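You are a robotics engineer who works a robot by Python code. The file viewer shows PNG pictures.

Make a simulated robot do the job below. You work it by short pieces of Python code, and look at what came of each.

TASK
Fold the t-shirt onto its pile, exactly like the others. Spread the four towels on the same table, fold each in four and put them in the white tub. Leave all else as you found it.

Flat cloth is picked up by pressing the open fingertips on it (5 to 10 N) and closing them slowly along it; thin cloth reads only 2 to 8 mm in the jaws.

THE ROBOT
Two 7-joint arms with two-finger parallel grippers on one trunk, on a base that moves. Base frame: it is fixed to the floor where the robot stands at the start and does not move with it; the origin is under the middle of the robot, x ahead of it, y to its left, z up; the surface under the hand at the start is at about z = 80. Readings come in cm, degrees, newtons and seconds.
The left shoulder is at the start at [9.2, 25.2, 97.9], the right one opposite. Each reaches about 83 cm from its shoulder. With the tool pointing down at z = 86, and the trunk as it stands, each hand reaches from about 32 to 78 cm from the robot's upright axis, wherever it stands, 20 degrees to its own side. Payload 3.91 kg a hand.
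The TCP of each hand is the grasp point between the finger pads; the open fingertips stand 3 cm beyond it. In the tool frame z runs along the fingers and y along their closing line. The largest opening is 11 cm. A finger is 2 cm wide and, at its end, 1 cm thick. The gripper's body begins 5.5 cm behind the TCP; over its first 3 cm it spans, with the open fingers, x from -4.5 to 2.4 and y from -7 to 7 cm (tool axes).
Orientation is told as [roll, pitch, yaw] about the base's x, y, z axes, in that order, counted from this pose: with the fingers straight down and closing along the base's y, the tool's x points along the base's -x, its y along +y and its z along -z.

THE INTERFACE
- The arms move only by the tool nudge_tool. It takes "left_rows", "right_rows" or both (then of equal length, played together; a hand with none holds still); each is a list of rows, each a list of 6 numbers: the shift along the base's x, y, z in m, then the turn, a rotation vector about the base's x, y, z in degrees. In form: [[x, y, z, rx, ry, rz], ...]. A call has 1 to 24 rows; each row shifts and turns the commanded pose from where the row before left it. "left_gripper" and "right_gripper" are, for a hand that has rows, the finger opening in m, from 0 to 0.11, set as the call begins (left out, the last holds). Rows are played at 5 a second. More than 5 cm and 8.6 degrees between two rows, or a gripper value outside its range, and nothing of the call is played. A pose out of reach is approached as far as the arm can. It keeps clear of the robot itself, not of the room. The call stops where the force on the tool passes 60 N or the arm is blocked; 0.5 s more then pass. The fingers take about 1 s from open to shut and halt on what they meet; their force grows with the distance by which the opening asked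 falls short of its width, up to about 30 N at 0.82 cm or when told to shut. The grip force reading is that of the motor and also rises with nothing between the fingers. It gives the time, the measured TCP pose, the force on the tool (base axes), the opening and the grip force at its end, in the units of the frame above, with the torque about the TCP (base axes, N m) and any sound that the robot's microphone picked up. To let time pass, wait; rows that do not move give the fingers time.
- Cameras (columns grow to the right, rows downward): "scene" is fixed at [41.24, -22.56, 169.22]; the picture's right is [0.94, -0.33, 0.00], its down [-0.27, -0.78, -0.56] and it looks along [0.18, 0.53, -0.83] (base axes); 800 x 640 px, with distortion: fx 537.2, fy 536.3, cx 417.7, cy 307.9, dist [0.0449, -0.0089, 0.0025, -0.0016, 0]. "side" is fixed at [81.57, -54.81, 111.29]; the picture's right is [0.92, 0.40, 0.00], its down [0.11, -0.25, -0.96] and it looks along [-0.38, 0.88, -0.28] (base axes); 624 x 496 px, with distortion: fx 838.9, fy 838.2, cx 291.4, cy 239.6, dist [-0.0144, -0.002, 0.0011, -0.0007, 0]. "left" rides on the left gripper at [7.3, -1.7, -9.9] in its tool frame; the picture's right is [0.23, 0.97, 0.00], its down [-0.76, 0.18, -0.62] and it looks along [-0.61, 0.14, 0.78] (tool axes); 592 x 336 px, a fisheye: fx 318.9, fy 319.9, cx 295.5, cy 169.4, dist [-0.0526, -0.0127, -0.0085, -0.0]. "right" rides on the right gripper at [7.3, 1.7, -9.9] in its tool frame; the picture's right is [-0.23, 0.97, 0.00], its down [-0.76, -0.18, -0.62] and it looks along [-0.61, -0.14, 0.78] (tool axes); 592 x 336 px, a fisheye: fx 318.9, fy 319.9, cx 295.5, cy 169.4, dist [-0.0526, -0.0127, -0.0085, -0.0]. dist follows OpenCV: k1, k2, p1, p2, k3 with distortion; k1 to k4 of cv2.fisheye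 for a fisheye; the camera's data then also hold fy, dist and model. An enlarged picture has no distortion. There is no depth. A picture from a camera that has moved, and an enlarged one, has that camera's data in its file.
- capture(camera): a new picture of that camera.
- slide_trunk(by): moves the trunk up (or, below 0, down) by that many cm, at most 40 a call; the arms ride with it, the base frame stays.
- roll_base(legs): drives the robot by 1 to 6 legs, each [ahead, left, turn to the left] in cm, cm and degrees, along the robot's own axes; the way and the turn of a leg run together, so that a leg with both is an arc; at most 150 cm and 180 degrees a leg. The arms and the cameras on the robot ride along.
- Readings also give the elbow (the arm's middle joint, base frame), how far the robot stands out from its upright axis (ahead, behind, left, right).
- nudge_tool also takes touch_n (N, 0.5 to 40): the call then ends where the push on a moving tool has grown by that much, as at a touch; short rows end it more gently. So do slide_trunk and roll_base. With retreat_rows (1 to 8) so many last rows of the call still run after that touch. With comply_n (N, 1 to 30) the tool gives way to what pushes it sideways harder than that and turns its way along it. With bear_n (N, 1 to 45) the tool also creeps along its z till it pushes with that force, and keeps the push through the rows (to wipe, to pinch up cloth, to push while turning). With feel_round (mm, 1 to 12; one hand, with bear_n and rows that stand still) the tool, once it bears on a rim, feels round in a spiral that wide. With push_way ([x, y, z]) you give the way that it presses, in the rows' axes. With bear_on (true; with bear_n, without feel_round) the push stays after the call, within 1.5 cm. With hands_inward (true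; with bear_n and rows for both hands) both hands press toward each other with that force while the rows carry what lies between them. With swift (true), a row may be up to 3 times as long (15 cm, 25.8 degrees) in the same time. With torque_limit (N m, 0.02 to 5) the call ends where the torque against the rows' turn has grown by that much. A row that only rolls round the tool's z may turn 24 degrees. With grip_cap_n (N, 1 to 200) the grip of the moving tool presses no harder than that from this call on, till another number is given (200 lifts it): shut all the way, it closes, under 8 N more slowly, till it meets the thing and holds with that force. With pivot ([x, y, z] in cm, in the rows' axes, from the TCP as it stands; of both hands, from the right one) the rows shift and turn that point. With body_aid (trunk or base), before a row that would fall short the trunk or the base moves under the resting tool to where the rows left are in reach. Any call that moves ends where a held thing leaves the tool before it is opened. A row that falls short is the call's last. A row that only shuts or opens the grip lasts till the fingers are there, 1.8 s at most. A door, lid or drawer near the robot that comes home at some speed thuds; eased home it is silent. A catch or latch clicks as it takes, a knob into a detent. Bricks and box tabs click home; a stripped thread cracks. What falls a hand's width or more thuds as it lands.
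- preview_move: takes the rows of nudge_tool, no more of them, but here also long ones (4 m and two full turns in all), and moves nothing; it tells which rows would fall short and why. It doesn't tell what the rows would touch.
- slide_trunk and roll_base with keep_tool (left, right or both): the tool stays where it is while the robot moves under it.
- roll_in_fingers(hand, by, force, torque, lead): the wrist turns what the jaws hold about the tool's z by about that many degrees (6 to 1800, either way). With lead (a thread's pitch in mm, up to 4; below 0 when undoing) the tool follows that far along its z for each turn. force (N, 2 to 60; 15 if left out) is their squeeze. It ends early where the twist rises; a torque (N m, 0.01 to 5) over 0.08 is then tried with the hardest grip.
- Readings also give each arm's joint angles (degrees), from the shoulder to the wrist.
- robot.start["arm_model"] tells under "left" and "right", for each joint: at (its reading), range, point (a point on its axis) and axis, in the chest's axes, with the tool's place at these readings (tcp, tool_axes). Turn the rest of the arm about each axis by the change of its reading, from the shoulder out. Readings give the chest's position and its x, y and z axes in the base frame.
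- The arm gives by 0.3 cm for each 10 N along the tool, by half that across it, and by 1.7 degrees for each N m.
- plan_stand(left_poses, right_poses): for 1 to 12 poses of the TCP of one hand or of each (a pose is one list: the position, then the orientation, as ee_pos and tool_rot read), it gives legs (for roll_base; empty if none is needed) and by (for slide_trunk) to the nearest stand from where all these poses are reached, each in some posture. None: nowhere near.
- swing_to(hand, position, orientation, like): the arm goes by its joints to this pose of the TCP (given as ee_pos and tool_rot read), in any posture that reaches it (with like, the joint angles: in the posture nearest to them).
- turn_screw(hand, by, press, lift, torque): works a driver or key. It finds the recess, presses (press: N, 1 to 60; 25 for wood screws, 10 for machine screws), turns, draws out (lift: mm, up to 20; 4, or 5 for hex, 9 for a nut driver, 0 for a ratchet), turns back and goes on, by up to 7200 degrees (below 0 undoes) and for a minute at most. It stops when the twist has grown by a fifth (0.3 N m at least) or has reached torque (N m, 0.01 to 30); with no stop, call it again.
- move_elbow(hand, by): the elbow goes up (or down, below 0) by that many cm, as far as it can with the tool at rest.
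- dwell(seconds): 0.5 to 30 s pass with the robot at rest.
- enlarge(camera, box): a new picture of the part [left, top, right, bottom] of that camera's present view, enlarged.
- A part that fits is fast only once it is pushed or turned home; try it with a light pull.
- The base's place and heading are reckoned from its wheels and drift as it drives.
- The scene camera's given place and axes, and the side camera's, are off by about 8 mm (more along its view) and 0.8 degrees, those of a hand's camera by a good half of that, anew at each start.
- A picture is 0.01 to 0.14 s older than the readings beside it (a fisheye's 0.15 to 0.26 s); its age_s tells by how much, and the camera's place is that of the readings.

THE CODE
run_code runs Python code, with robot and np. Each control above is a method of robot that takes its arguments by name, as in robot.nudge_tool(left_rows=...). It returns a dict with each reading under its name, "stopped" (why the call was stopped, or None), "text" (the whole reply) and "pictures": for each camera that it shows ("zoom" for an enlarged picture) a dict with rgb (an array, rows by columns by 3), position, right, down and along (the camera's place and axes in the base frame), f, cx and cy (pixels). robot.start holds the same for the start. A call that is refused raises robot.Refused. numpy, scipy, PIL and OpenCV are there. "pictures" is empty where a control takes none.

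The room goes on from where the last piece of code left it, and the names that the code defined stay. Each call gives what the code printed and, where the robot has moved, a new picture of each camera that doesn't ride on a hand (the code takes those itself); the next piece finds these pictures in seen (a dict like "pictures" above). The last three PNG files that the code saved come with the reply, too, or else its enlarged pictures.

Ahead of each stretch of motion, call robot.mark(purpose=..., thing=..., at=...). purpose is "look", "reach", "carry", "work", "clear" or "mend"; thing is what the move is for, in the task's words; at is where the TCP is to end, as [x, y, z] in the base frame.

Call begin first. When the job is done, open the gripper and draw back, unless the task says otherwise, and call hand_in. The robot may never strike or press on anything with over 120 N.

Request:
begin()

```text
The code runs in /workdir/runs/start0.
time: 0.0
left_ee_pos: [40.85, 36.25, 95.47]
left_tool_rot: [-0.2, 0.2, 0.3]
left_ft_force: [0.0, 0.0, 0.0]
left_ft_torque: [0.0, 0.0, 0.0]
left_grip_width: 11.0
left_gripper_force: 0.0
left_joint angles: [19.1, 114.6, 36.4, 119.6, 118.7, -92.1, 42.0]
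left_elbow: [16.19, 54.7, 111.88]
right_ee_pos: [43.05, 1.81, 106.48]
right_tool_rot: [-0.2, -0.4, 0.3]
right_ft_force: [0.0, 0.0, 0.0]
right_ft_torque: [0.0, 0.0, 0.0]
right_grip_width: 11.0
right_gripper_force: 0.1
right_joint angles: [148.5, 5.1, -66.8, 85.1, -68.9, 115.4, -91.2]
right_elbow: [39.79, -25.41, 111.41]
trunk travel left (down, up): [-23.8, 27.6]
robot x, y, heading: [0.05, 0.17, -0.1]
stands out: [49.0, 32.0, 63.0, 32.0]
chest position: [7.59, -0.01, 99.13]
chest axes: [[0.8002, 0.0, -0.5997], [0.0, 1.0, 0.0], [0.5997, 0.0, 0.8002]]
at 0 s; pictures: scene, side
```

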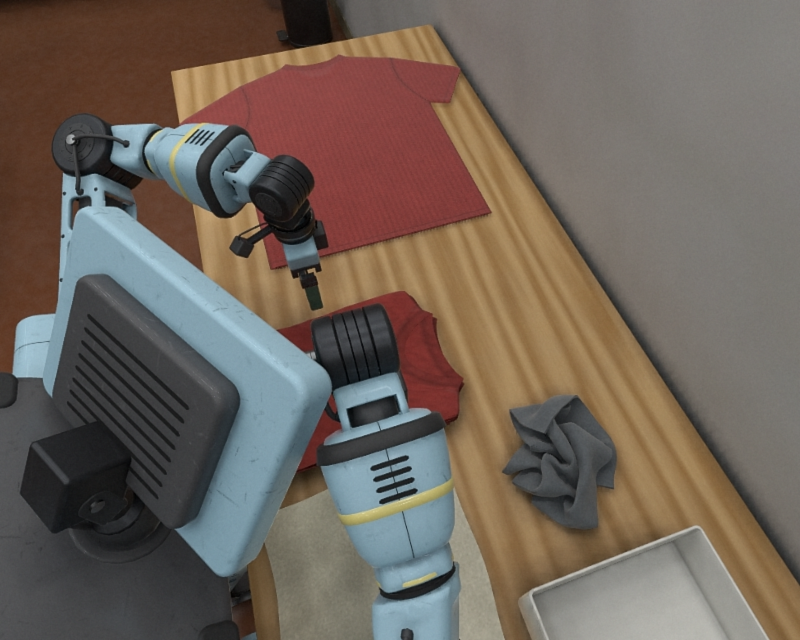

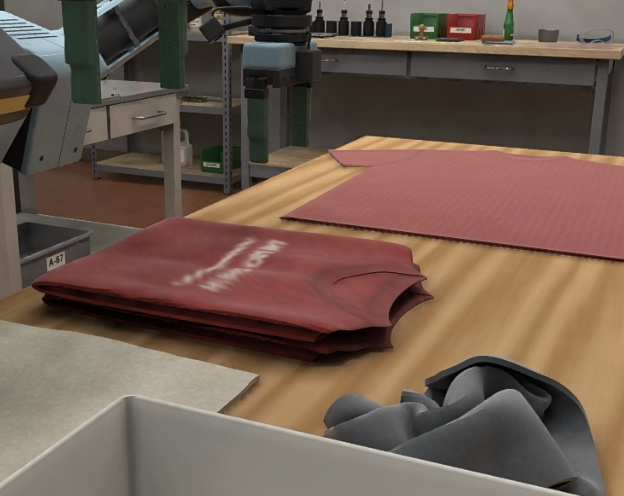

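```python
from PIL import Image
import cv2, json
print(robot.start.keys())
for c in ['left','right']:
    r=robot.capture(camera=c)
    p=r['pictures'][c]
    print({k:v for k,v in p.items() if k!='rgb'})
    Image.fromarray(p['rgb']).resize((1184,672),Image.LANCZOS).save(f'{c}.png')
print(robot.start['arm_model'])
print({k:v for k,v in robot.start['pictures']['scene'].items() if k!='rgb'})
```

```text
dict_keys(['stopped', 'text', 'time', 'left_ee_pos', 'left_tool_rot', 'left_ft_force', 'left_ft_torque', 'left_grip_width', 'left_gripper_force', 'left_joint angles', 'left_elbow', 'right_ee_pos', 'right_tool_rot', 'right_ft_force', 'right_ft_torque', 'right_grip_width', 'right_gripper_force', 'right_joint angles', 'right_elbow', 'trunk travel left (down, up)', 'robot x, y, heading', 'stands out', 'chest position', 'chest axes', 'pictures', 'arm_model'])
{'position': array([ 33.63,  34.64, 105.55]), 'right': array([-0.2323,  0.9727, -0.0023]), 'down': array([0.7624, 0.1835, 0.6205]), 'along': array([ 0.604 ,  0.1424, -0.7842]), 'f': 318.9, 'cx': 295.5, 'cy': 169.4, 'fy': 319.9, 'dist': array([-0.0526, -0.0127, -0.0085, -0.    ]), 'model': 'fisheye', 'age_s': 0.214}
{'position': array([ 35.63,   3.45, 116.21]), 'right': array([ 0.2221,  0.975 , -0.0011]), 'down': array([ 0.758 , -0.172 ,  0.6292]), 'along': array([ 0.6133, -0.1406, -0.7772]), 'f': 318.9, 'cx': 295.5, 'cy': 169.4, 'fy': 319.9, 'dist': array([-0.0526, -0.0127, -0.0085, -0.    ]), 'model': 'fisheye', 'age_s': 0.213}
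{'left': {'at': [19.05, 114.56, 36.36, 119.65, 118.7, -92.09, 41.99], 'range': [[-66.0, 170.0], [-23.0, 147.0], [-147.0, 147.0], [2.0, 144.0], [-164.0, 164.0], [-115.0, 115.0], [-172.0, 172.0]], 'point': [[2.0, 18.2, 0.0], [2.0, 25.2, 0.0], [0.65, 34.28, 3.92], [-0.76, 54.73, 15.39], [5.41, 50.21, 22.25], [17.44, 36.34, 32.22], [20.72, 36.32, 27.81]], 'axis': [[0.0, -1.0, 0.0], [0.9452, 0.0, 0.3265], [0.1357, -0.9095, -0.3928], [0.7995, 0.3347, -0.4987], [-0.5756, 0.6641, -0.4771], [-0.5343, -0.7472, -0.3953], [-0.5976, 0.0032, 0.8018]], 'slides': [False, False, False, False, False, False, False], 'tcp': [28.79, 36.27, 16.99], 'tool_axes': [[-0.8018, -0.0059, -0.5976], [-0.0028, 1.0, -0.0061], [0.5976, -0.0032, -0.8018]]}, 'right': {'at': [148.54, 5.12, -66.83, 85.06, -68.88, 115.4, -91.23], 'range': [[-66.0, 170.0], [-23.0, 147.0], [-147.0, 147.0], [2.0, 144.0], [-164.0, 164.0], [-115.0, 115.0], [-172.0, 172.0]], 'point': [[2.0, -18.2, 0.0], [2.0, -25.2, 0.0], [7.19, -26.09, 8.48], [18.42, -25.43, 29.1], [17.62, -17.04, 34.98], [12.47, 1.86, 42.24], [15.8, 1.84, 37.87]], 'axis': [[0.0, -1.0, 0.0], [0.853, 0.0, -0.5219], [0.5198, -0.0893, 0.8496], [-0.8025, -0.3919, 0.4499], [-0.2469, 0.9046, 0.3475], [-0.7958, 0.0154, -0.6054], [0.6054, -0.0031, -0.7959]], 'slides': [False, False, False, False, False, False, False], 'tcp': [23.97, 1.8, 27.12], 'tool_axes': [[-0.7959, -0.006, -0.6054], [-0.003, 1.0, -0.0061], [0.6054, -0.0031, -0.7959]]}}
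{'position': array([ 41.24, -22.56, 169.22]), 'right': array([ 0.9441, -0.3297,  0.    ]), 'down': array([-0.2729, -0.7816, -0.5608]), 'along': array([ 0.1849,  0.5295, -0.8279]), 'f': 537.2, 'cx': 417.7, 'cy': 307.9, 'fy': 536.3, 'dist': array([ 0.0449, -0.0089,  0.0025, -0.0016,  0.    ]), 'model': 'radial', 'age_s': 0.089}
at 0 s; pictures: left.png, right.png
```

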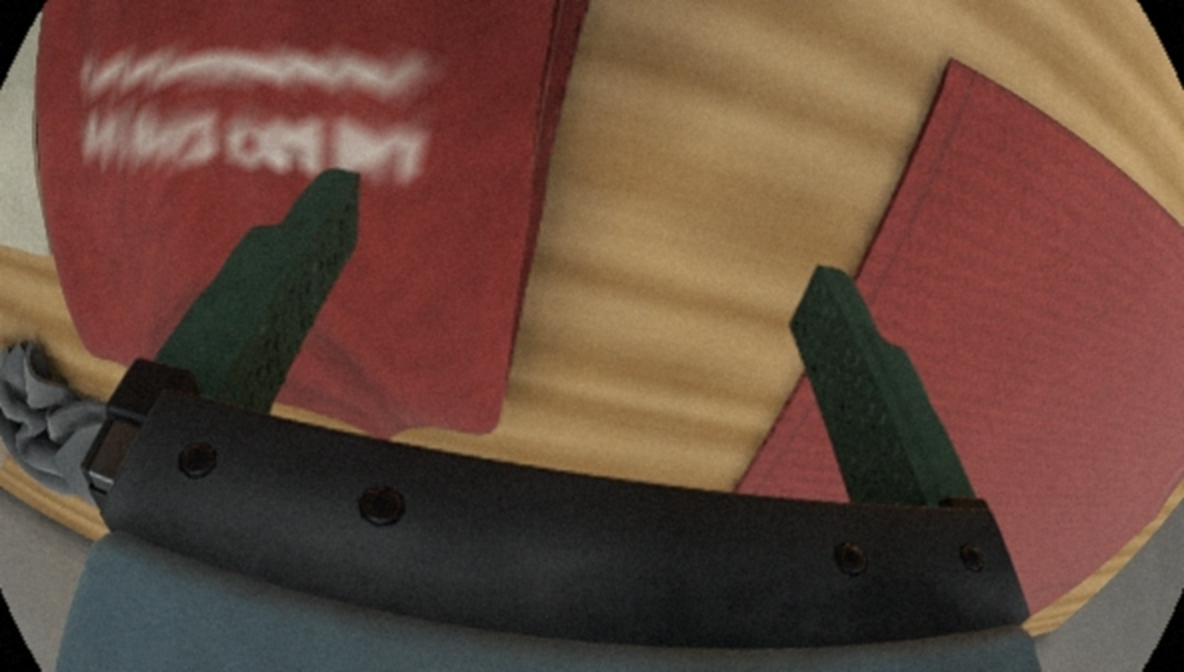

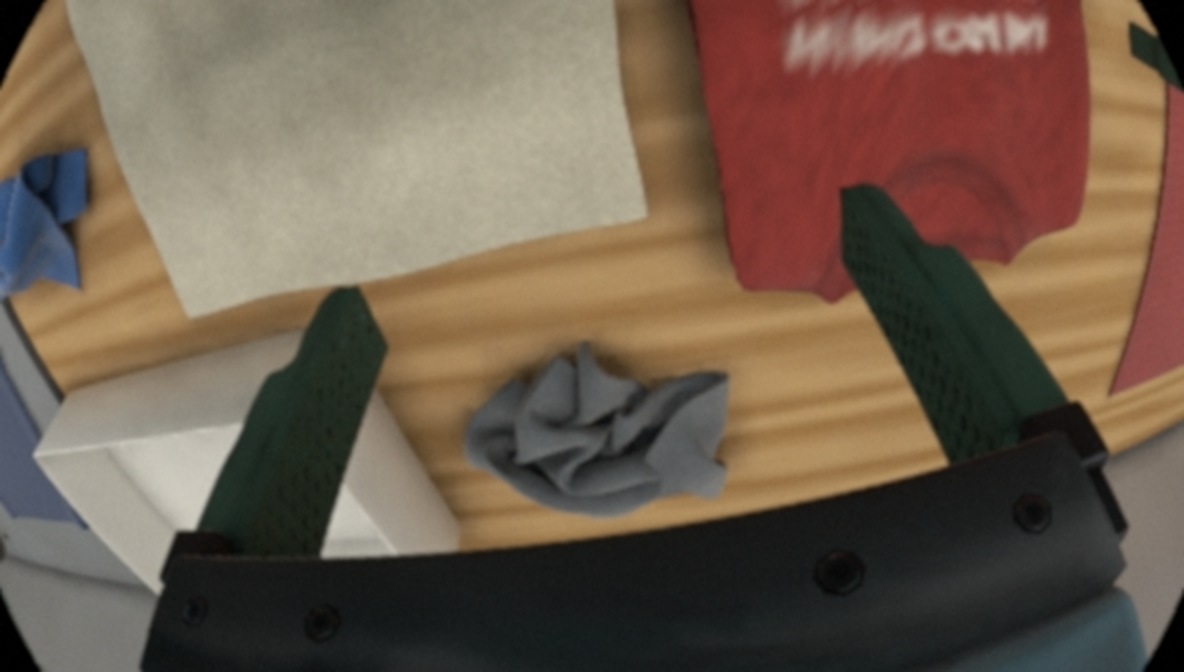

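```python
import numpy as np, cv2
from PIL import Image, ImageDraw
from scipy.spatial.transform import Rotation as Rot
def proj(p,P):
    P=np.asarray(P,float); d=P-np.asarray(p['position'])
    x=d@np.asarray(p['right']); y=d@np.asarray(p['down']); z=d@np.asarray(p['along'])
    fx=p['f']; fy=p.get('fy',fx); D=p.get('dist',None); m=p.get('model',None)
    if m=='fisheye':
        r=np.hypot(x,y); th=np.arctan2(r,z)
        td=th*(1+D[0]*th**2+D[1]*th**4+D[2]*th**6+D[3]*th**8)
        s=td/np.maximum(r,1e-9)
        u=fx*x*s+p['cx']; v=fy*y*s+p['cy']; ok=th<1.25
    else:
        zz=np.maximum(z,1e-6); a=x/zz; b=y/zz; r2=a*a+b*b
        if D is not None and len(D)>=5:
            k=1+D[0]*r2+D[1]*r2**2+D[4]*r2**3
            a2=a*k+2*D[2]*a*b+D[3]*(r2+2*a*a); b2=b*k+D[2]*(r2+2*b*b)+2*D[3]*a*b
        else: a2,b2=a,b
        u=fx*a2+p['cx']; v=fy*b2+p['cy']; ok=(z>0)&(r2<2.0)
    return u,v,ok
def ray(p,u,v):
    fx=p['f']; fy=p.get('fy',fx); D=p.get('dist',None); m=p.get('model',None)
    a=(u-p['cx'])/fx; b=(v-p['cy'])/fy
    if m=='fisheye':
        td=np.hypot(a,b); th=td
        for i in range(30): th=td/(1+D[0]*th**2+D[1]*th**4+D[2]*th**6+D[3]*th**8)
        s=np.sin(th)/max(td,1e-9); d=np.array([a*s,b*s,np.cos(th)])
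    else:
        if D is not None and len(D)>=5:
            q=cv2.undistortPoints(np.array([[[a,b]]],float),np.eye(3),np.array(D,float))[0,0]; a,b=q
        d=np.array([a,b,1.]); d/=np.linalg.norm(d)
    return d[0]*np.asarray(p['right'])+d[1]*np.asarray(p['down'])+d[2]*np.asarray(p['along'])
def hit(p,u,v,z=80.):
    d=ray(p,u,v); o=np.asarray(p['position']); return o+d*(z-o[2])/d[2]
def tri(obs):
    A=np.zeros((3,3)); b=np.zeros(3)
    for p,u,v in obs:
        d=ray(p,u,v); M=np.eye(3)-np.outer(d,d); A+=M; b+=M@np.asarray(p['position'])
    X=np.linalg.solve(A,b)
    return X,[float(np.linalg.norm(np.cross(X-np.asarray(p['position']),ray(p,u,v)))) for p,u,v in obs]
def ortho(p,xr,yr,z=80.,s=8,name=None,grid=10,pts=None):
    # picture: up = +x, left = +y
    xs=np.arange(xr[1],xr[0],-1/s); ys=np.arange(yr[1],yr[0],-1/s)
    Y,X=np.meshgrid(ys,xs); P=np.stack([X,Y,np.full_like(X,z)],-1)
    u,v,ok=proj(p,P); u=np.where(ok,u,-10); v=np.where(ok,v,-10)
    im=cv2.remap(np.ascontiguousarray(p['rgb']),u.astype(np.float32),v.astype(np.float32),cv2.INTER_CUBIC)
    raw=im.copy()
    if grid:
        ov=im.copy()
        for x in np.arange(np.ceil(xr[0]/grid)*grid,xr[1],grid):
            r=int(round((xr[1]-x)*s)); cv2.line(ov,(0,r),(im.shape[1],r),(0,255,255),1)
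        for y in np.arange(np.ceil(yr[0]/grid)*grid,yr[1],grid):
            c=int(round((yr[1]-y)*s)); cv2.line(ov,(c,0),(c,im.shape[0]),(0,255,255),1)
        im=cv2.addWeighted(im,.7,ov,.3,0)
        for x in np.arange(np.ceil(xr[0]/grid)*grid,xr[1],grid):
            cv2.putText(im,f'{x:.0f}',(2,int((xr[1]-x)*s)-2),0,.45,(0,255,255),1)
        for y in np.arange(np.ceil(yr[0]/grid)*grid,yr[1],grid):
            cv2.putText(im,f'{y:.0f}',(int((yr[1]-y)*s)+2,12),0,.45,(0,255,255),1)
    if pts is not None:
        for q in pts: cv2.circle(im,(int((yr[1]-q[1])*s),int((xr[1]-q[0])*s)),4,(0,255,0),1)
    if name: Image.fromarray(im).save(name)
    return raw if name is None else im
S0=robot.start['pictures']['scene']; D0=robot.start['pictures']['side']
R0=robot.capture(camera='right')['pictures']['right']; L0=robot.capture(camera='left')['pictures']['left']
_=ortho(S0,(10,120),(-40,150),s=7,name='a.png')
_=ortho(R0,(10,120),(-90,70),s=7,name='b.png')
_=ortho(D0,(10,120),(-40,150),s=7,name='c.png')
```

```text
at 0 s; pictures: a.png, b.png, c.png
```

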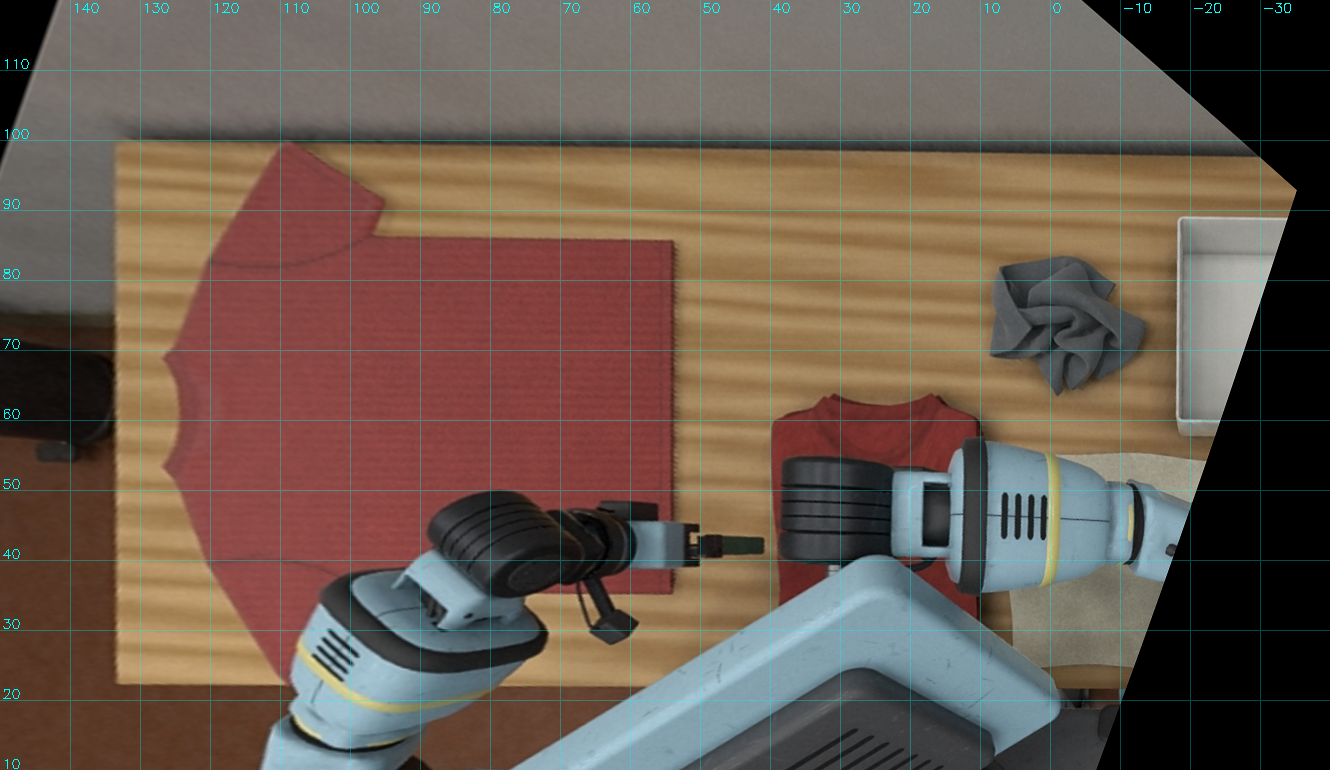

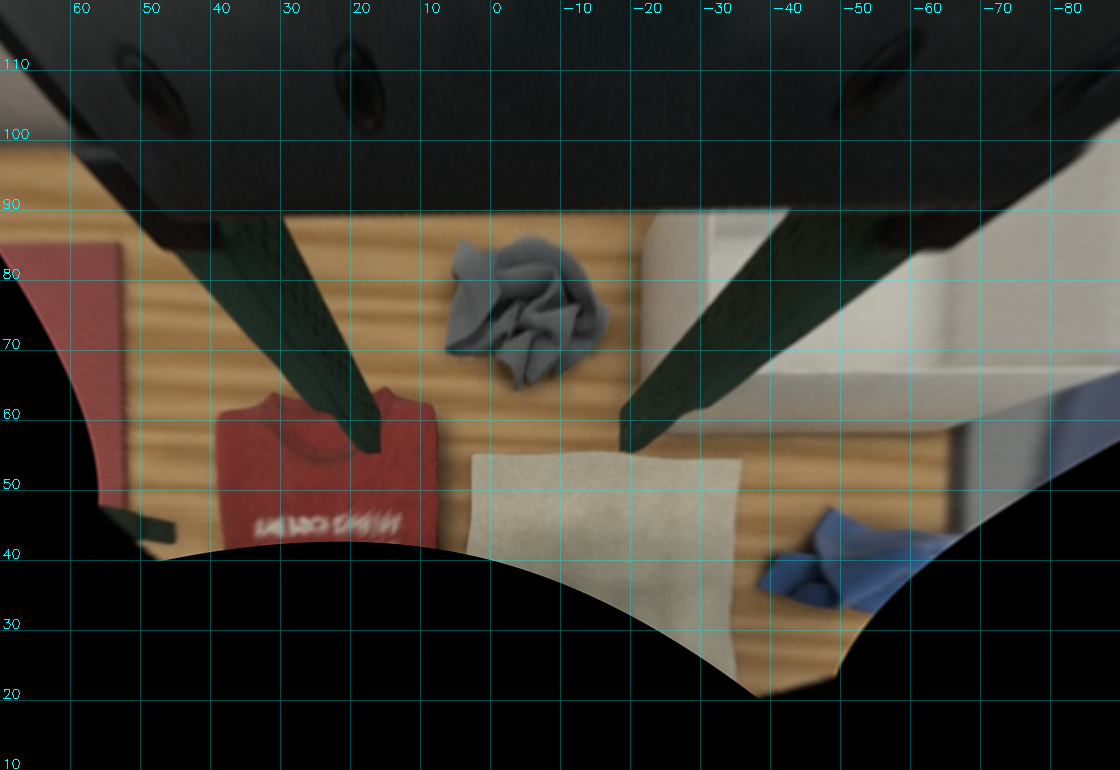

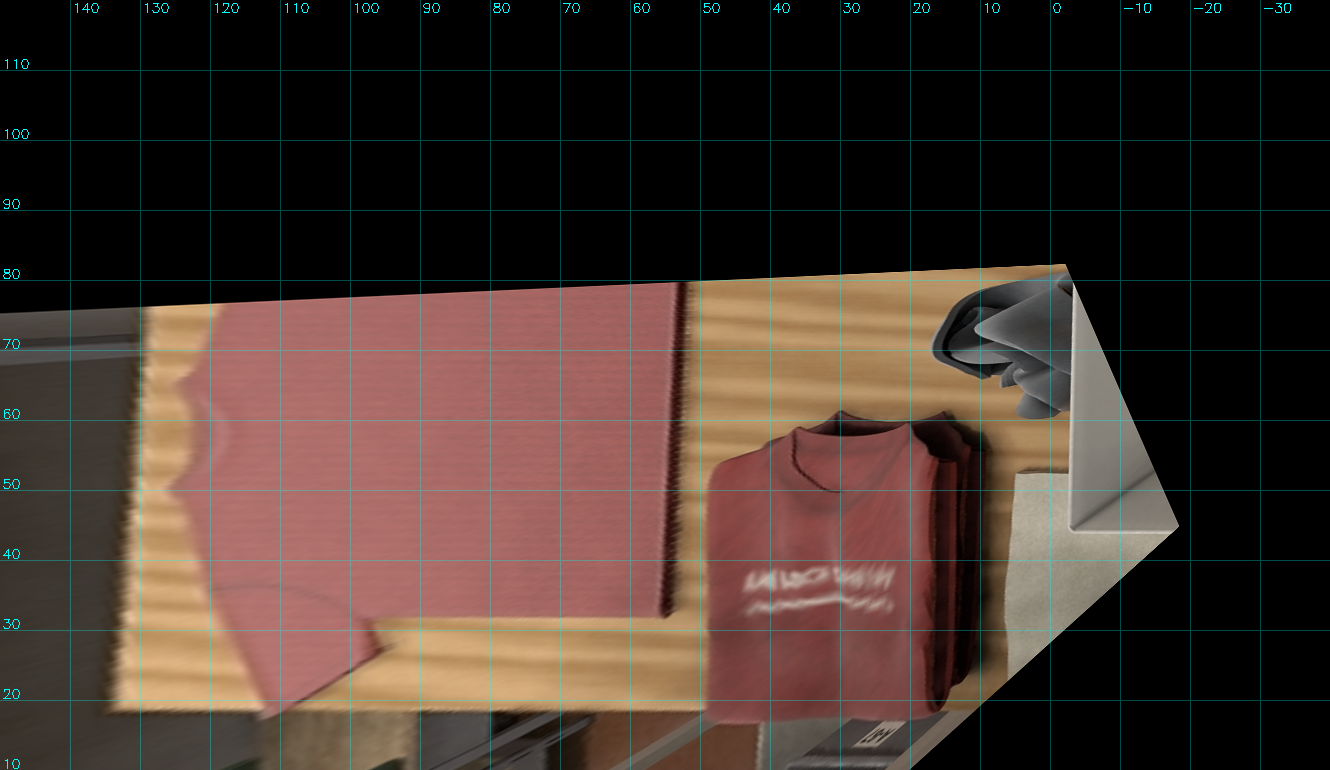

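```python
def zoom(cam,box,name):
    r=robot.enlarge(camera=cam,box=box); p=r['pictures']['zoom']; Image.fromarray(p['rgb']).save(name); return p
z1=zoom('side',[20,200,250,380],'a.png')
z2=zoom('side',[230,210,450,380],'b.png')
z3=zoom('scene',[160,10,520,290],'c.png')
print(z1['rgb'].shape,{k:v for k,v in z1.items() if k!='rgb'})
```

```text
(497, 624, 3) {'position': array([ 81.57, -54.81, 111.29]), 'right': array([0.9167, 0.3995, 0.    ]), 'down': array([ 0.1107, -0.2541, -0.9608]), 'along': array([-0.3838,  0.8808, -0.2772]), 'f': 2272.8, 'cx': 736.0, 'cy': 111.6, 'age_s': 0.085}
at 0 s; pictures: a.png, b.png, c.png
```

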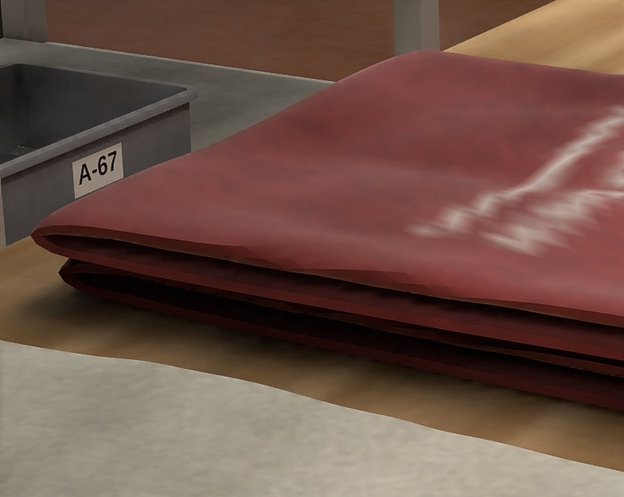

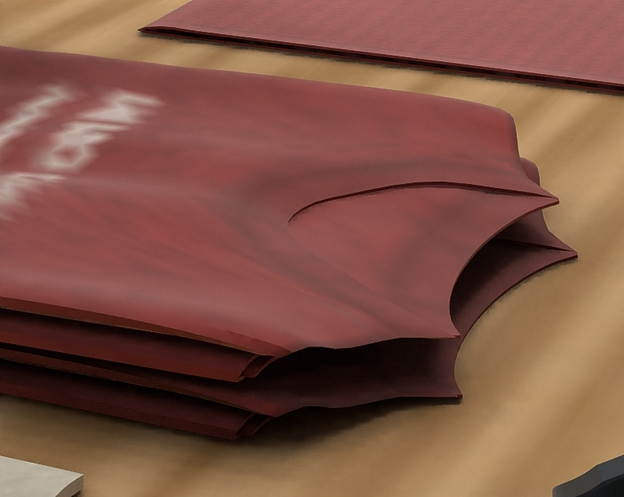

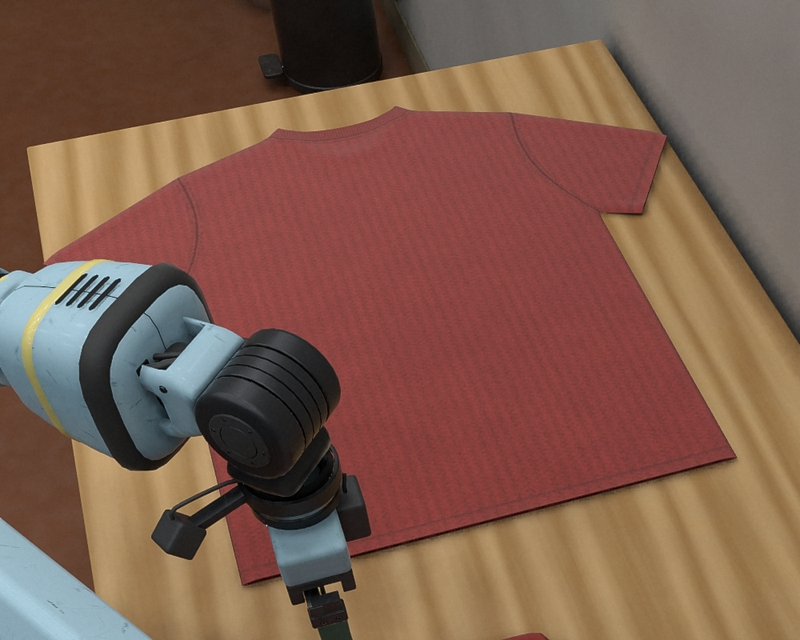

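```python
def ps(L=None,R=None):
    kw={}
    if L: kw['left_poses']=L
    if R: kw['right_poses']=R
    try:
        r=robot.plan_stand(**kw); print(r['text'] if r else r)
    except Exception as e: print('ERR',e)
ps([[26,108,83,0,0,0],[68,108,84,0,0,0]],[[38,56,83,0,0,0],[56,56,84,0,0,0]])
ps([[96,108,83,0,0,0]],[[84,56,83,0,0,0]])
ps([[96,108,83,0,-30,0]],[[84,56,83,0,-30,0]])
ps([[80,108,83,0,0,0]],[[84,56,83,0,0,0]])
z=zoom('scene',[180,440,420,640],'a.png')
z=zoom('side',[0,0,312,248],'b.png')
```

```text
legs: [[15.0, 52.5, 0.0]]
by: 10.0
legs: None
by: None
legs: None
by: None
legs: None
by: None
at 0 s; pictures: scene, side, a.png, b.png
```

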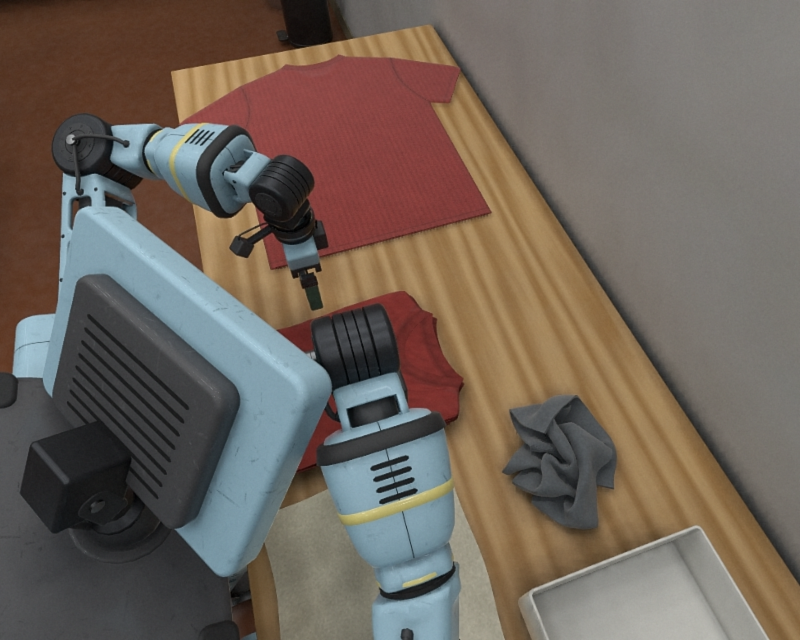

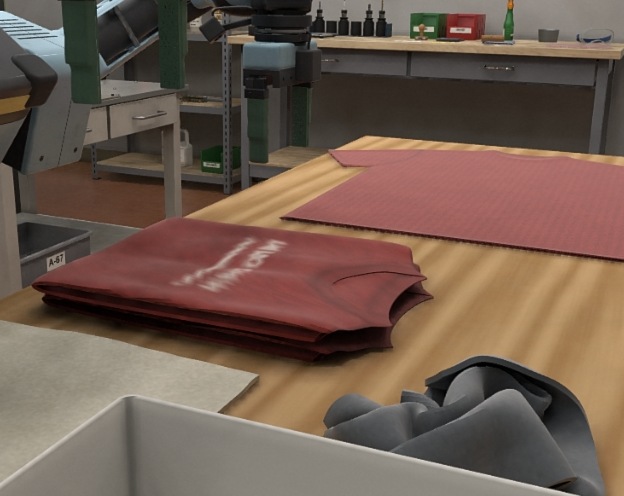

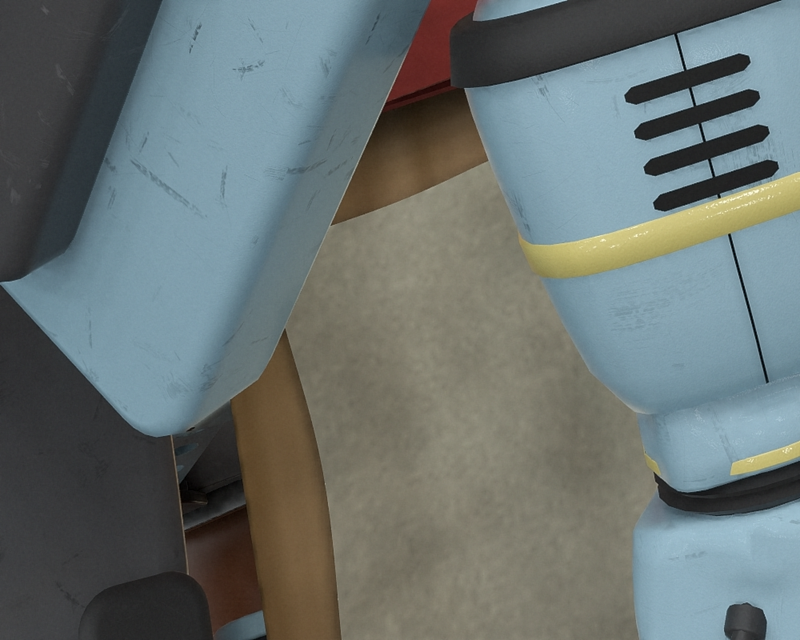

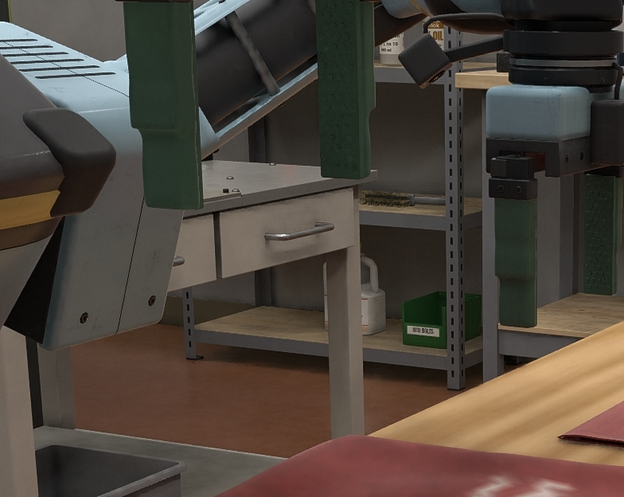

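```python
from scipy.optimize import least_squares
AM=robot.start['arm_model']
R0T=np.array([[-1,0,0],[0,1,0],[0,0,-1.]])
def Rtool(rpy): return Rot.from_euler('xyz',rpy,degrees=True).as_matrix()@R0T
def rpy_of(R): return Rot.from_matrix(R@R0T.T).as_euler('xyz',degrees=True)
def fk(h,q):
    m=AM[h]; R=np.eye(3); t=np.zeros(3); pts=[]
    for i in range(7):
        a=np.array(m['axis'][i]); a/=np.linalg.norm(a); p=np.array(m['point'][i])
        pts.append(R@p+t)
        Ri=Rot.from_rotvec(a*np.radians(q[i]-m['at'][i])).as_matrix()
        t=R@(p-Ri@p)+t; R=R@Ri
    return R@np.array(m['tcp'])+t, R@np.array(m['tool_axes']).T, np.array(pts)
st=robot.start
CP=np.array(st['chest position']); CA=np.array(st['chest axes']).T
for h in ['left','right']:
    p,R,pts=fk(h,st[h+'_joint angles']); print(CP+CA@p, rpy_of(CA@R)); print((CP+pts@CA.T).round(1))
def ik(h,pos,rpy,cp=CP,ca=CA,q0=None,tries=6):
    lo,hi=np.array(AM[h]['range']).T; pt=ca.T@(np.array(pos)-cp); Rt=ca.T@Rtool(rpy)
    best=None; rng=np.random.default_rng(0)
    for k in range(tries):
        s=np.array(q0 if q0 is not None else AM['left']['at']) if k==0 else rng.uniform(lo,hi)*.7+.3*(lo+hi)/2
        s=np.clip(s,lo+1.1,hi-1.1)
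        def f(q):
            p,R,_=fk(h,q); return np.r_[p-pt,Rot.from_matrix(R@Rt.T).as_rotvec()*30,(q-s)*1e-4]
        r=least_squares(f,s,bounds=(lo+1,hi-1),max_nfev=60)
        e=np.linalg.norm(r.fun[:6])
        if best is None or e<best[0]: best=(e,r.x)
        if e<.1: break
    return best
for pitch in [0,-20,-30,-45]:
    out=[]
    for x in [70,74,78,82,86,90]:
        e,q=ik('left',[x,26,83],[0,pitch,0],tries=2); out.append((x,round(e,1)))
    print(pitch,out, Rtool([0,pitch,0])[:,2].round(2))
```

```text
[40.84221732 36.26209655 95.52680065] [-0.16093671  0.05604331  0.36363103]
[[  9.2  18.2  97.9]
 [  9.2  25.2  97.9]
 [ 10.5  34.3 101.9]
 [ 16.2  54.7 111.9]
 [ 25.3  50.2 113.7]
 [ 40.9  36.3 114.5]
 [ 40.9  36.3 109. ]]
[ 43.01758629   1.80500296 106.43803928] [-0.17280333 -0.40513165  0.37080611]
[[  9.2 -18.2  97.9]
 [  9.2 -25.2  97.9]
 [ 18.4 -26.1 101.6]
 [ 39.8 -25.4 111.3]
 [ 42.7 -17.  116.5]
 [ 42.9   1.9 125.4]
 [ 42.9   1.8 119.9]]
0 [(70, np.float64(0.0)), (74, np.float64(0.6)), (78, np.float64(3.9)), (82, np.float64(7.3)), (86, np.float64(10.7)), (90, np.float64(14.1))] [ 0.  0. -1.]
-20 [(70, np.float64(0.0)), (74, np.float64(0.0)), (78, np.float64(0.0)), (82, np.float64(1.8)), (86, np.float64(5.2)), (90, np.float64(8.7))] [ 0.34  0.   -0.94]
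-30 [(70, np.float64(0.0)), (74, np.float64(0.0)), (78, np.float64(0.0)), (82, np.float64(0.0)), (86, np.float64(2.7)), (90, np.float64(6.2))] [ 0.5   0.   -0.87]
-45 [(70, np.float64(0.0)), (74, np.float64(0.0)), (78, np.float64(0.0)), (82, np.float64(0.0)), (86, np.float64(0.0)), (90, np.float64(2.9))] [ 0.71  0.   -0.71]
at 0 s; pictures: none, as the robot has not moved
```

```python
def tips(pos,rpy,w):
    R=Rtool(rpy); out=[]
    for s in (-1,1):
        for x in (-1,1):
            for y in (w/2,w/2+1):
                out.append(np.array(pos)+R@np.array([x,s*y,3]))
    return np.array(out)
def draw(p,P,sc=1,col=(255,255,0),im=None):
    if im is None: im=cv2.resize(p['rgb'],None,fx=sc,fy=sc,interpolation=cv2.INTER_CUBIC)
    u,v,ok=proj(p,P)
    for a,b,o in zip(u,v,ok):
        if o and abs(a)<5000 and abs(b)<5000: cv2.circle(im,(int(round((a+.5)*sc-.5)),int(round((b+.5)*sc-.5))),2,col,-1)
    return im
TL=tips(st['left_ee_pos'],st['left_tool_rot'],11); TR=tips(st['right_ee_pos'],st['right_tool_rot'],11)
im=np.vstack([draw(L0,TL,3)[350:650,350:1450],draw(R0,TR,3)[230:580,350:1450]]); Image.fromarray(im).save('a.png')
zs=zoom('scene',[280,260,360,324],'b.png'); Image.fromarray(draw(zs,TL)).save('b.png')
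Image.fromarray(draw(D0,np.r_[TL,TR],4)[200:750,200:1350]).save('c.png')
```

```text
at 0 s; pictures: a.png, b.png, c.png
```

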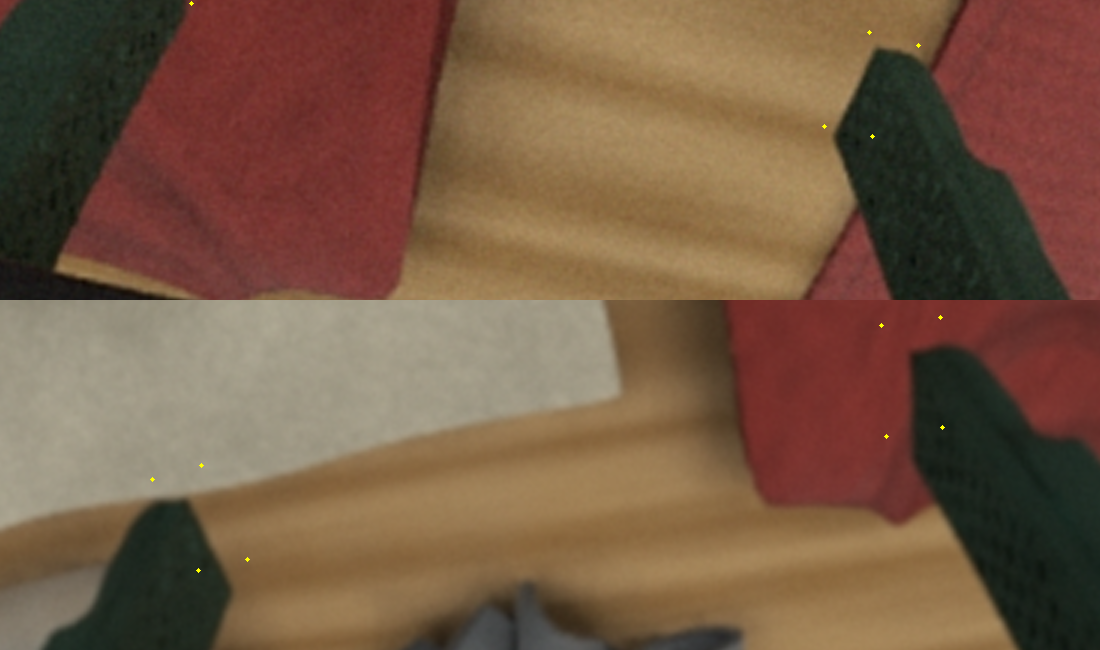

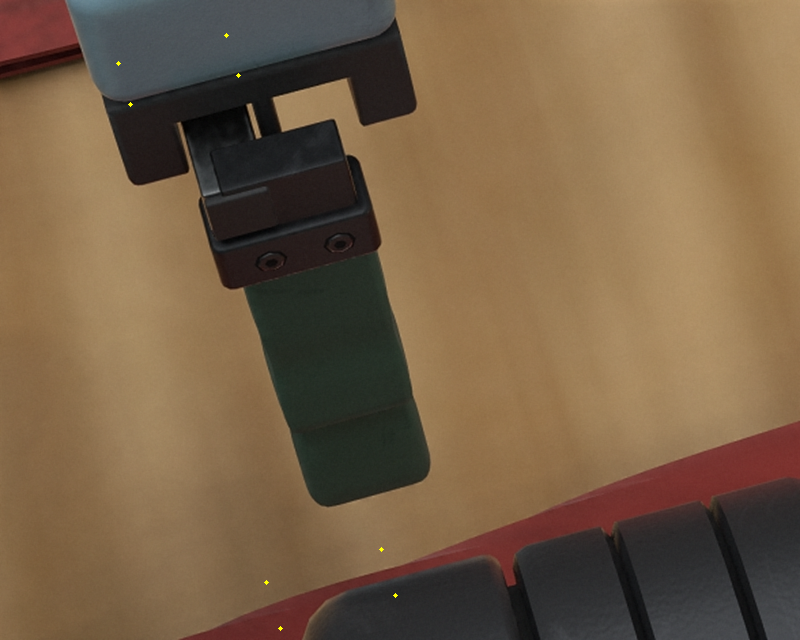

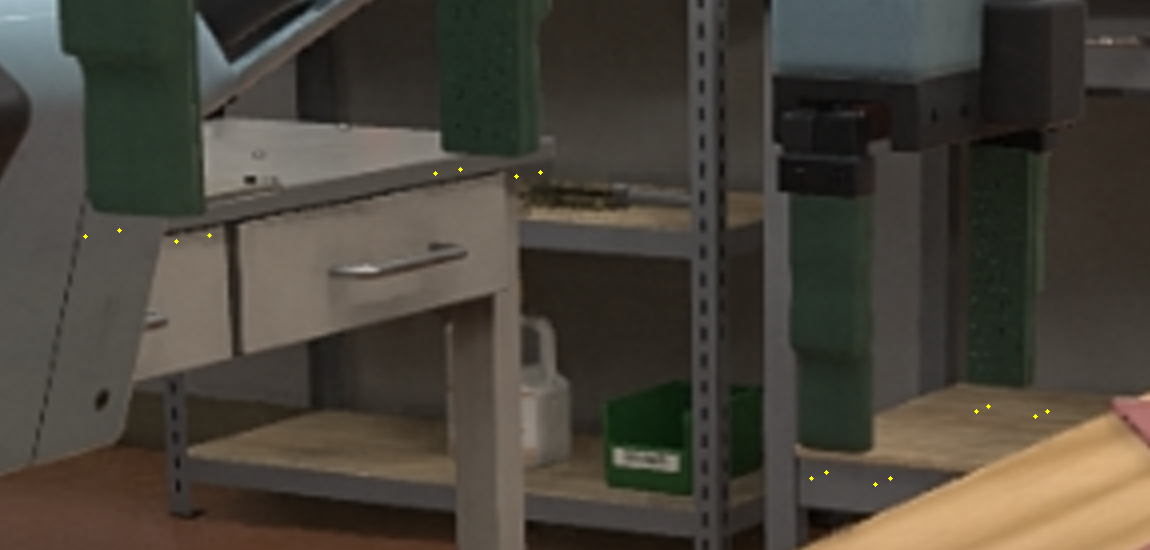

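```python
def montage(items,name,r=14,sc=9,cols=5):
    tiles=[]
    for lab,p,u,v in items:
        n=2*r*sc
        M=np.array([[1/sc,0,u-r],[0,1/sc,v-r]])
        t=cv2.warpAffine(np.ascontiguousarray(p['rgb']),M,(n,n),flags=cv2.INTER_CUBIC|cv2.WARP_INVERSE_MAP)
        t=np.clip(255*(t/255.)**.75,0,255).astype(np.uint8)
        c=r*sc
        for k in range(-10,11,5):
            cv2.line(t,(c+k*sc,c-3),(c+k*sc,c+3),(0,255,255),1); cv2.line(t,(c-3,c+k*sc),(c+3,c+k*sc),(0,255,255),1)
        cv2.putText(t,f'{lab} {u:.1f},{v:.1f}',(3,14),0,.45,(255,255,0),1); t[-2:]=0; t[:,-2:]=0
        tiles.append(t)
    while len(tiles)%cols: tiles.append(np.zeros_like(tiles[0]))
    Image.fromarray(np.vstack([np.hstack(tiles[i:i+cols]) for i in range(0,len(tiles),cols)])).save(name)
cams={'S':S0,'D':D0,'L':L0,'R':R0}
F={'hemN':{'S':(270,269),'D':(280,218),'L':(475,29.5)},
 'hemF':{'S':(491,211),'R':(555,197)},
 'colN':{'S':(285,65),'D':(492,151)},
 'colF':{'S':(339,55),'D':(586,158)},
 'tabN':{'S':(171,71),'D':(366,136)},
 'slvNtop':{'D':(328,150)},
 'towF':{'D':(258,375),'R':(323,108)},
 'pcolR':{'S':(463,378),'D':(391,325),'R':(418,150)},
 'pcolL':{'S':(437,319),'D':(428,278),'R':(504,131),'L':(195,219)},
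 'pcolR2':{'S':(463,384),'D':(393,347)},
 'greyL':{'S':(510,410),'R':(364,187)},
 'greyN':{'S':(503,471),'R':(293,171)},
 'tub1':{'S':(519,598),'D':(128,396)},
 'tabF':{'S':(431,25)},
}
items=[(n+' '+c,cams[c],*uv) for n,o in F.items() for c,uv in o.items()]
montage(items[:15],'a.png'); montage(items[15:],'b.png')
FT=[('L-in-cam',L0,179,86),('L-in-far',L0,178.5,121),('L+in-cam',L0,409,132.5),('L+in-far',L0,395,161.5),('R-in-cam',R0,178.5,143),('R-in-far',R0,193,173),('R+in-cam',R0,420,94),('R+in-far',R0,421,128)]
montage(FT,'c.png',cols=4)
```

```text
at 0 s; pictures: a.png, b.png, c.png
```

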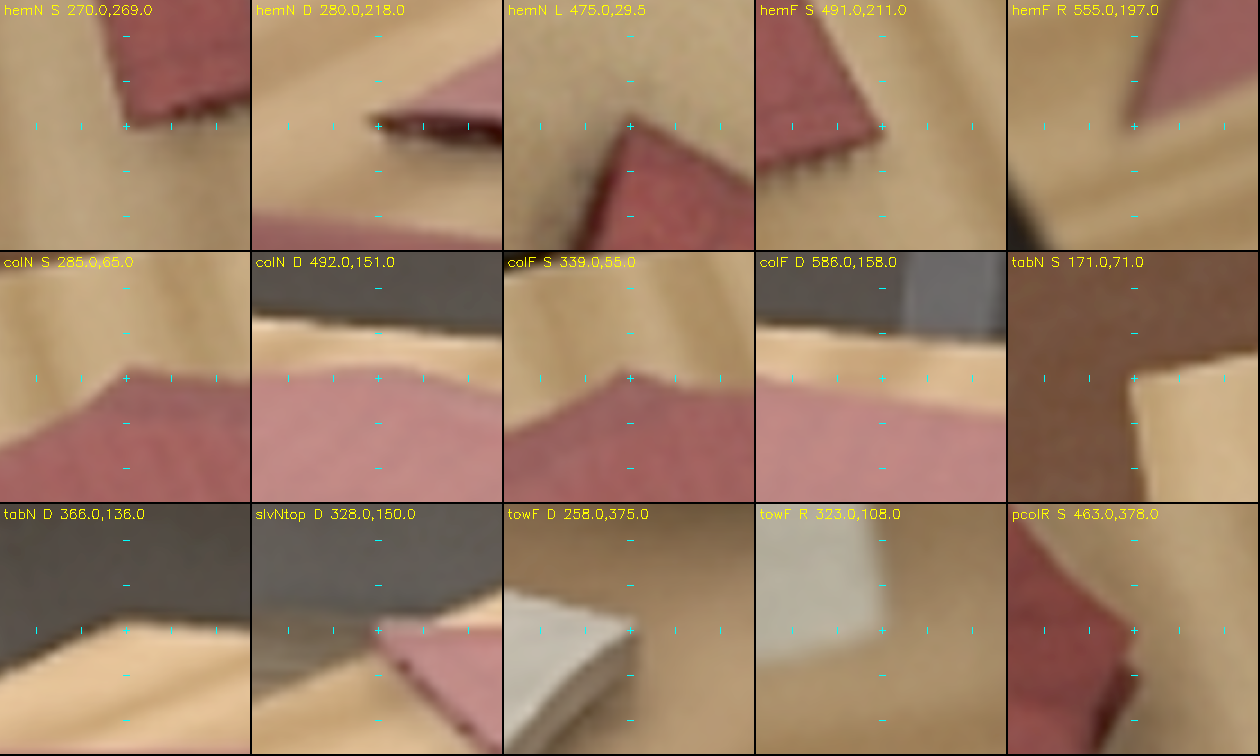

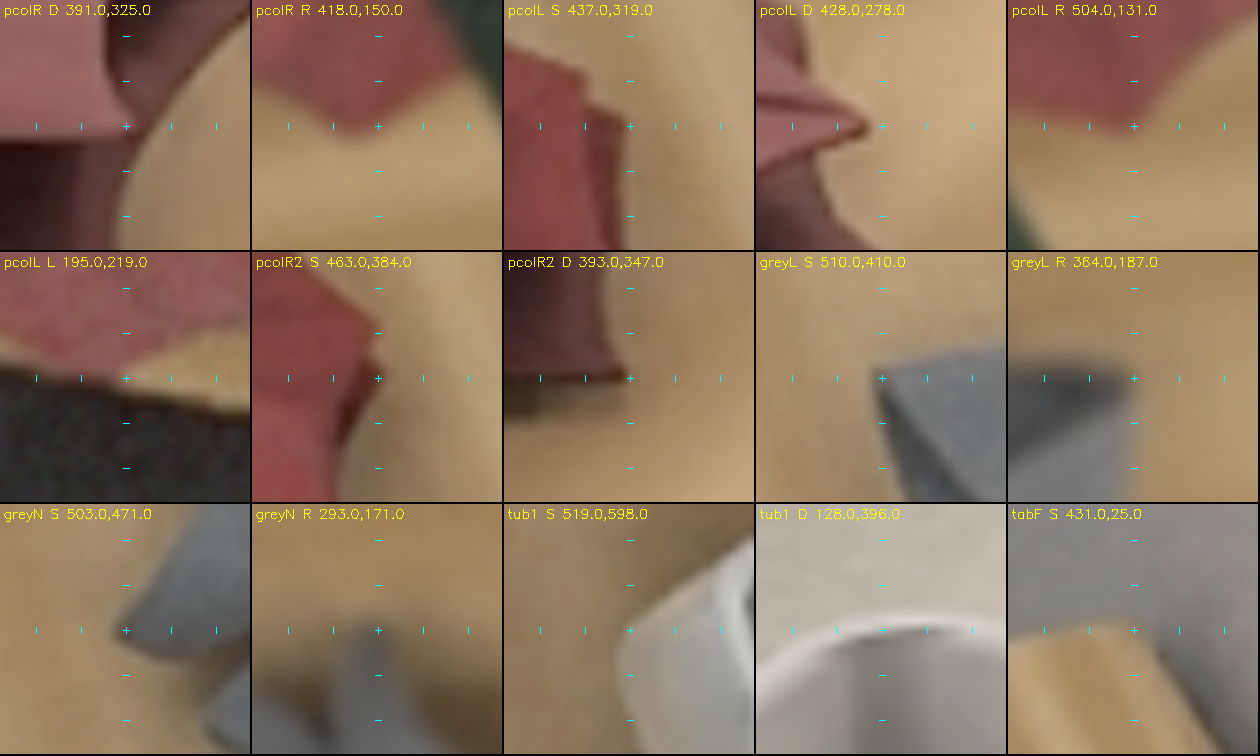

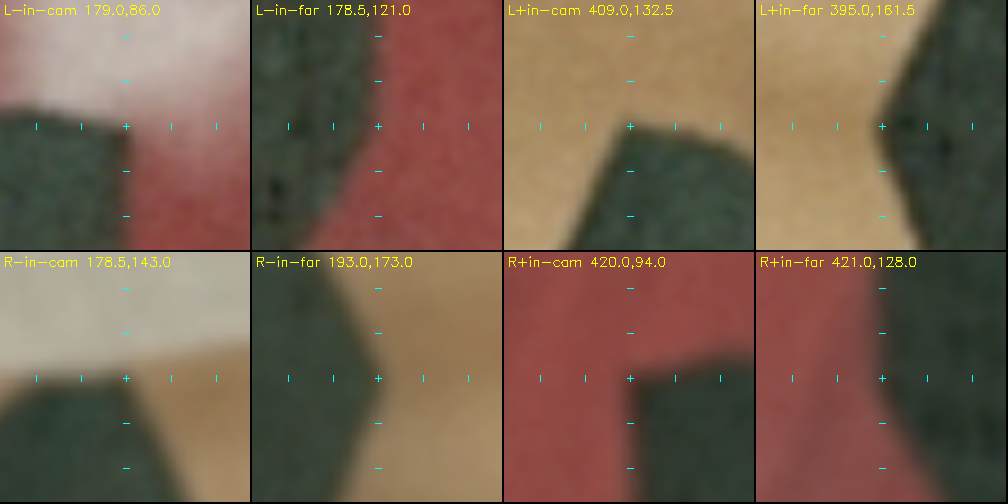

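```python
F={'hemN':{'S':(270.3,269),'D':(279,217.5),'L':(475,28.3)},
 'hemF':{'S':(491,212),'R':(554,197.5)},
 'colN':{'S':(285,64),'D':(492,149.7)},
 'colF':{'S':(338.5,54.2)},
 'tabN':{'S':(170.5,70.7),'D':(365,135)},
 'slvNtop':{'D':(327.5,149.3)},
 'towF':{'D':(258.5,374),'R':(323.3,109.3)},
 'pcolR':{'S':(463,377.7),'D':(392,326),'R':(416,151.8)},
 'pcolL':{'S':(432,313.2),'D':(426.5,278),'R':(503.7,132.3)},
 'pcolR2':{'S':(463.7,383.5),'D':(392.8,346.8)},
 'greyL':{'S':(509,409),'R':(364.3,186.3)},
 'greyN':{'S':(501.5,471.5),'R':(292.5,170)},
 'tabF':{'S':(431,23.5)}}
zc={'hemN':.5,'hemF':.5,'colN':.5,'colF':.5,'tabN':0,'tabF':0,'slvNtop':.5,'towF':.6}
def c4(a,b): return ((a+200.5)/4-.5,(b+200.5)/4-.5)
FING=[('L','left',(1,-5.5,3),(179.7,86.3)),('L','left',(-1,-5.5,3),(178.3,121)),('L','left',(1,5.5,3),(408.3,132.3)),('L','left',(-1,5.5,3),(394,161.7)),
('R','right',(1,-5.5,3),(178.7,143)),('R','right',(-1,-5.5,3),(193.7,173.3)),('R','right',(1,5.5,3),(420,93.7)),('R','right',(-1,5.5,3),(420.5,128)),
('D','right',(1,-6.4,3),c4(87,211)),('D','right',(-1,-6.4,3),c4(174,217)),('D','right',(1,5.5,3),c4(441,151)),('D','right',(-1,5.5,3),c4(518,155)),
('D','left',(1,-6.4,3),c4(798,446)),('D','left',(-1,-6.4,3),c4(857,452)),('D','left',(1,5.5,3),c4(968,383)),('D','left',(-1,5.5,3),c4(1025,388)),
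('Z','left',(1,-6.4,3),(318,508)),('Z','left',(-1,-6.4,3),(432,478))]
def corr(p,c,off=0):
    q=dict(p); A=np.array([p['right'],p['down'],p['along']]).T
    q['position']=np.asarray(p['position'])+A@c[:3]+off
    A2=A@Rot.from_rotvec(np.radians(c[3:6])).as_matrix()
    q['right'],q['down'],q['along']=A2.T; return q
names=list(F); X0=[]
for n in names:
    o=[(cams[c],*uv) for c,uv in F[n].items()]
    X0.append(hit(*o[0],80.5) if (n in zc or len(o)<2) else tri(o)[0])
def unpack(v):
    C=dict(zip('SDLR',v[:24].reshape(4,6))); H={'left':v[24:27],'right':v[27:30]}; return C,H,v[30],v[31:].reshape(-1,3)
def res(v):
    C,H,zt,X=unpack(v); r=[]
    cc={'S':corr(S0,C['S']),'Z':corr(zs,C['S']),'D':corr(D0,C['D']),'L':corr(L0,C['L'],H['left']),'R':corr(R0,C['R'],H['right'])}
    for n,x in zip(names,X):
        for c,uv in F[n].items():
            u,w,_=proj(cc[c],x); r+=[(u-uv[0])/.7,(w-uv[1])/.7]
        if n in zc: r.append((x[2]-zt-zc[n])/.15)
    for c,h,t,uv in FING:
        x=np.array(st[h+'_ee_pos'])+H[h]+Rtool(st[h+'_tool_rot'])@np.array(t)
        u,w,_=proj(cc[c],x); s={'Z':7,'D':1.,'L':2.,'R':2.}[c]; r+=[(u-uv[0])/s,(w-uv[1])/s]
    for c in 'SD': r+=list(C[c]/[.6,.6,1.,.6,.6,.6])
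    for c in 'LR': r+=list(C[c]/[.35,.35,.5,.4,.4,.4])
    r+=list(H['left']/.25)+list(H['right']/.25)+[(zt-80)/.5]
    return np.array(r,float)
sol=least_squares(res,np.r_[np.zeros(30),80,np.ravel(X0)])
C,H,zt,X=unpack(sol.x); np.set_printoptions(precision=2,suppress=True,linewidth=150)
print(C,H,zt,np.sqrt(np.mean(sol.fun**2)),np.abs(sol.fun).max())
for n,x in zip(names,X): print(n,x)
CC={'scene':C['S'],'side':C['D'],'left':C['L'],'right':C['R']}
def cap(c):
    return corr(robot.capture(camera=c)['pictures'][c],CC[c])
Sc=corr(S0,C['S']); Dc=corr(D0,C['D'])
_=ortho(Sc,(15,105),(40,140),z=zt+.5,s=10,name='a.png')
_=ortho(Dc,(15,75),(-5,55),z=zt+4,s=12,name='b.png',grid=5)
```

```text
{'S': array([-0.11,  0.29, -0.17, -1.02, -0.35, -0.56]), 'D': array([ 0.56, -0.02,  0.03, -0.38, -0.15, -0.91]), 'L': array([-0.02, -0.27,  0.26, -0.13, -0.06,  0.3 ]), 'R': array([-0.13, -0.43,  0.8 ,  0.52,  0.11,  0.14])} {'left': array([-0.1 , -0.28,  0.24]), 'right': array([ 0.05,  0.28, -0.21])} 79.973921638088 0.5422735396189553 1.705855287338316
hemN [33.79 50.74 80.36]
hemF [83.11 51.   80.44]
colN [ 50.59 120.24  80.45]
colF [ 65.67 120.13  80.47]
tabN [ 20.43 127.05  80.02]
slvNtop [ 20.3  103.85  80.47]
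towF [54.08  2.88 80.69]
pcolR [62.02 14.2  82.23]
pcolL [61.32 28.76 82.25]
pcolR2 [62.25 13.97 80.32]
greyL [67.82  6.7  80.72]
greyN [62.19 -2.84 81.06]
tabF [ 95.89 127.47  79.97]
at 0 s; pictures: a.png, b.png
```

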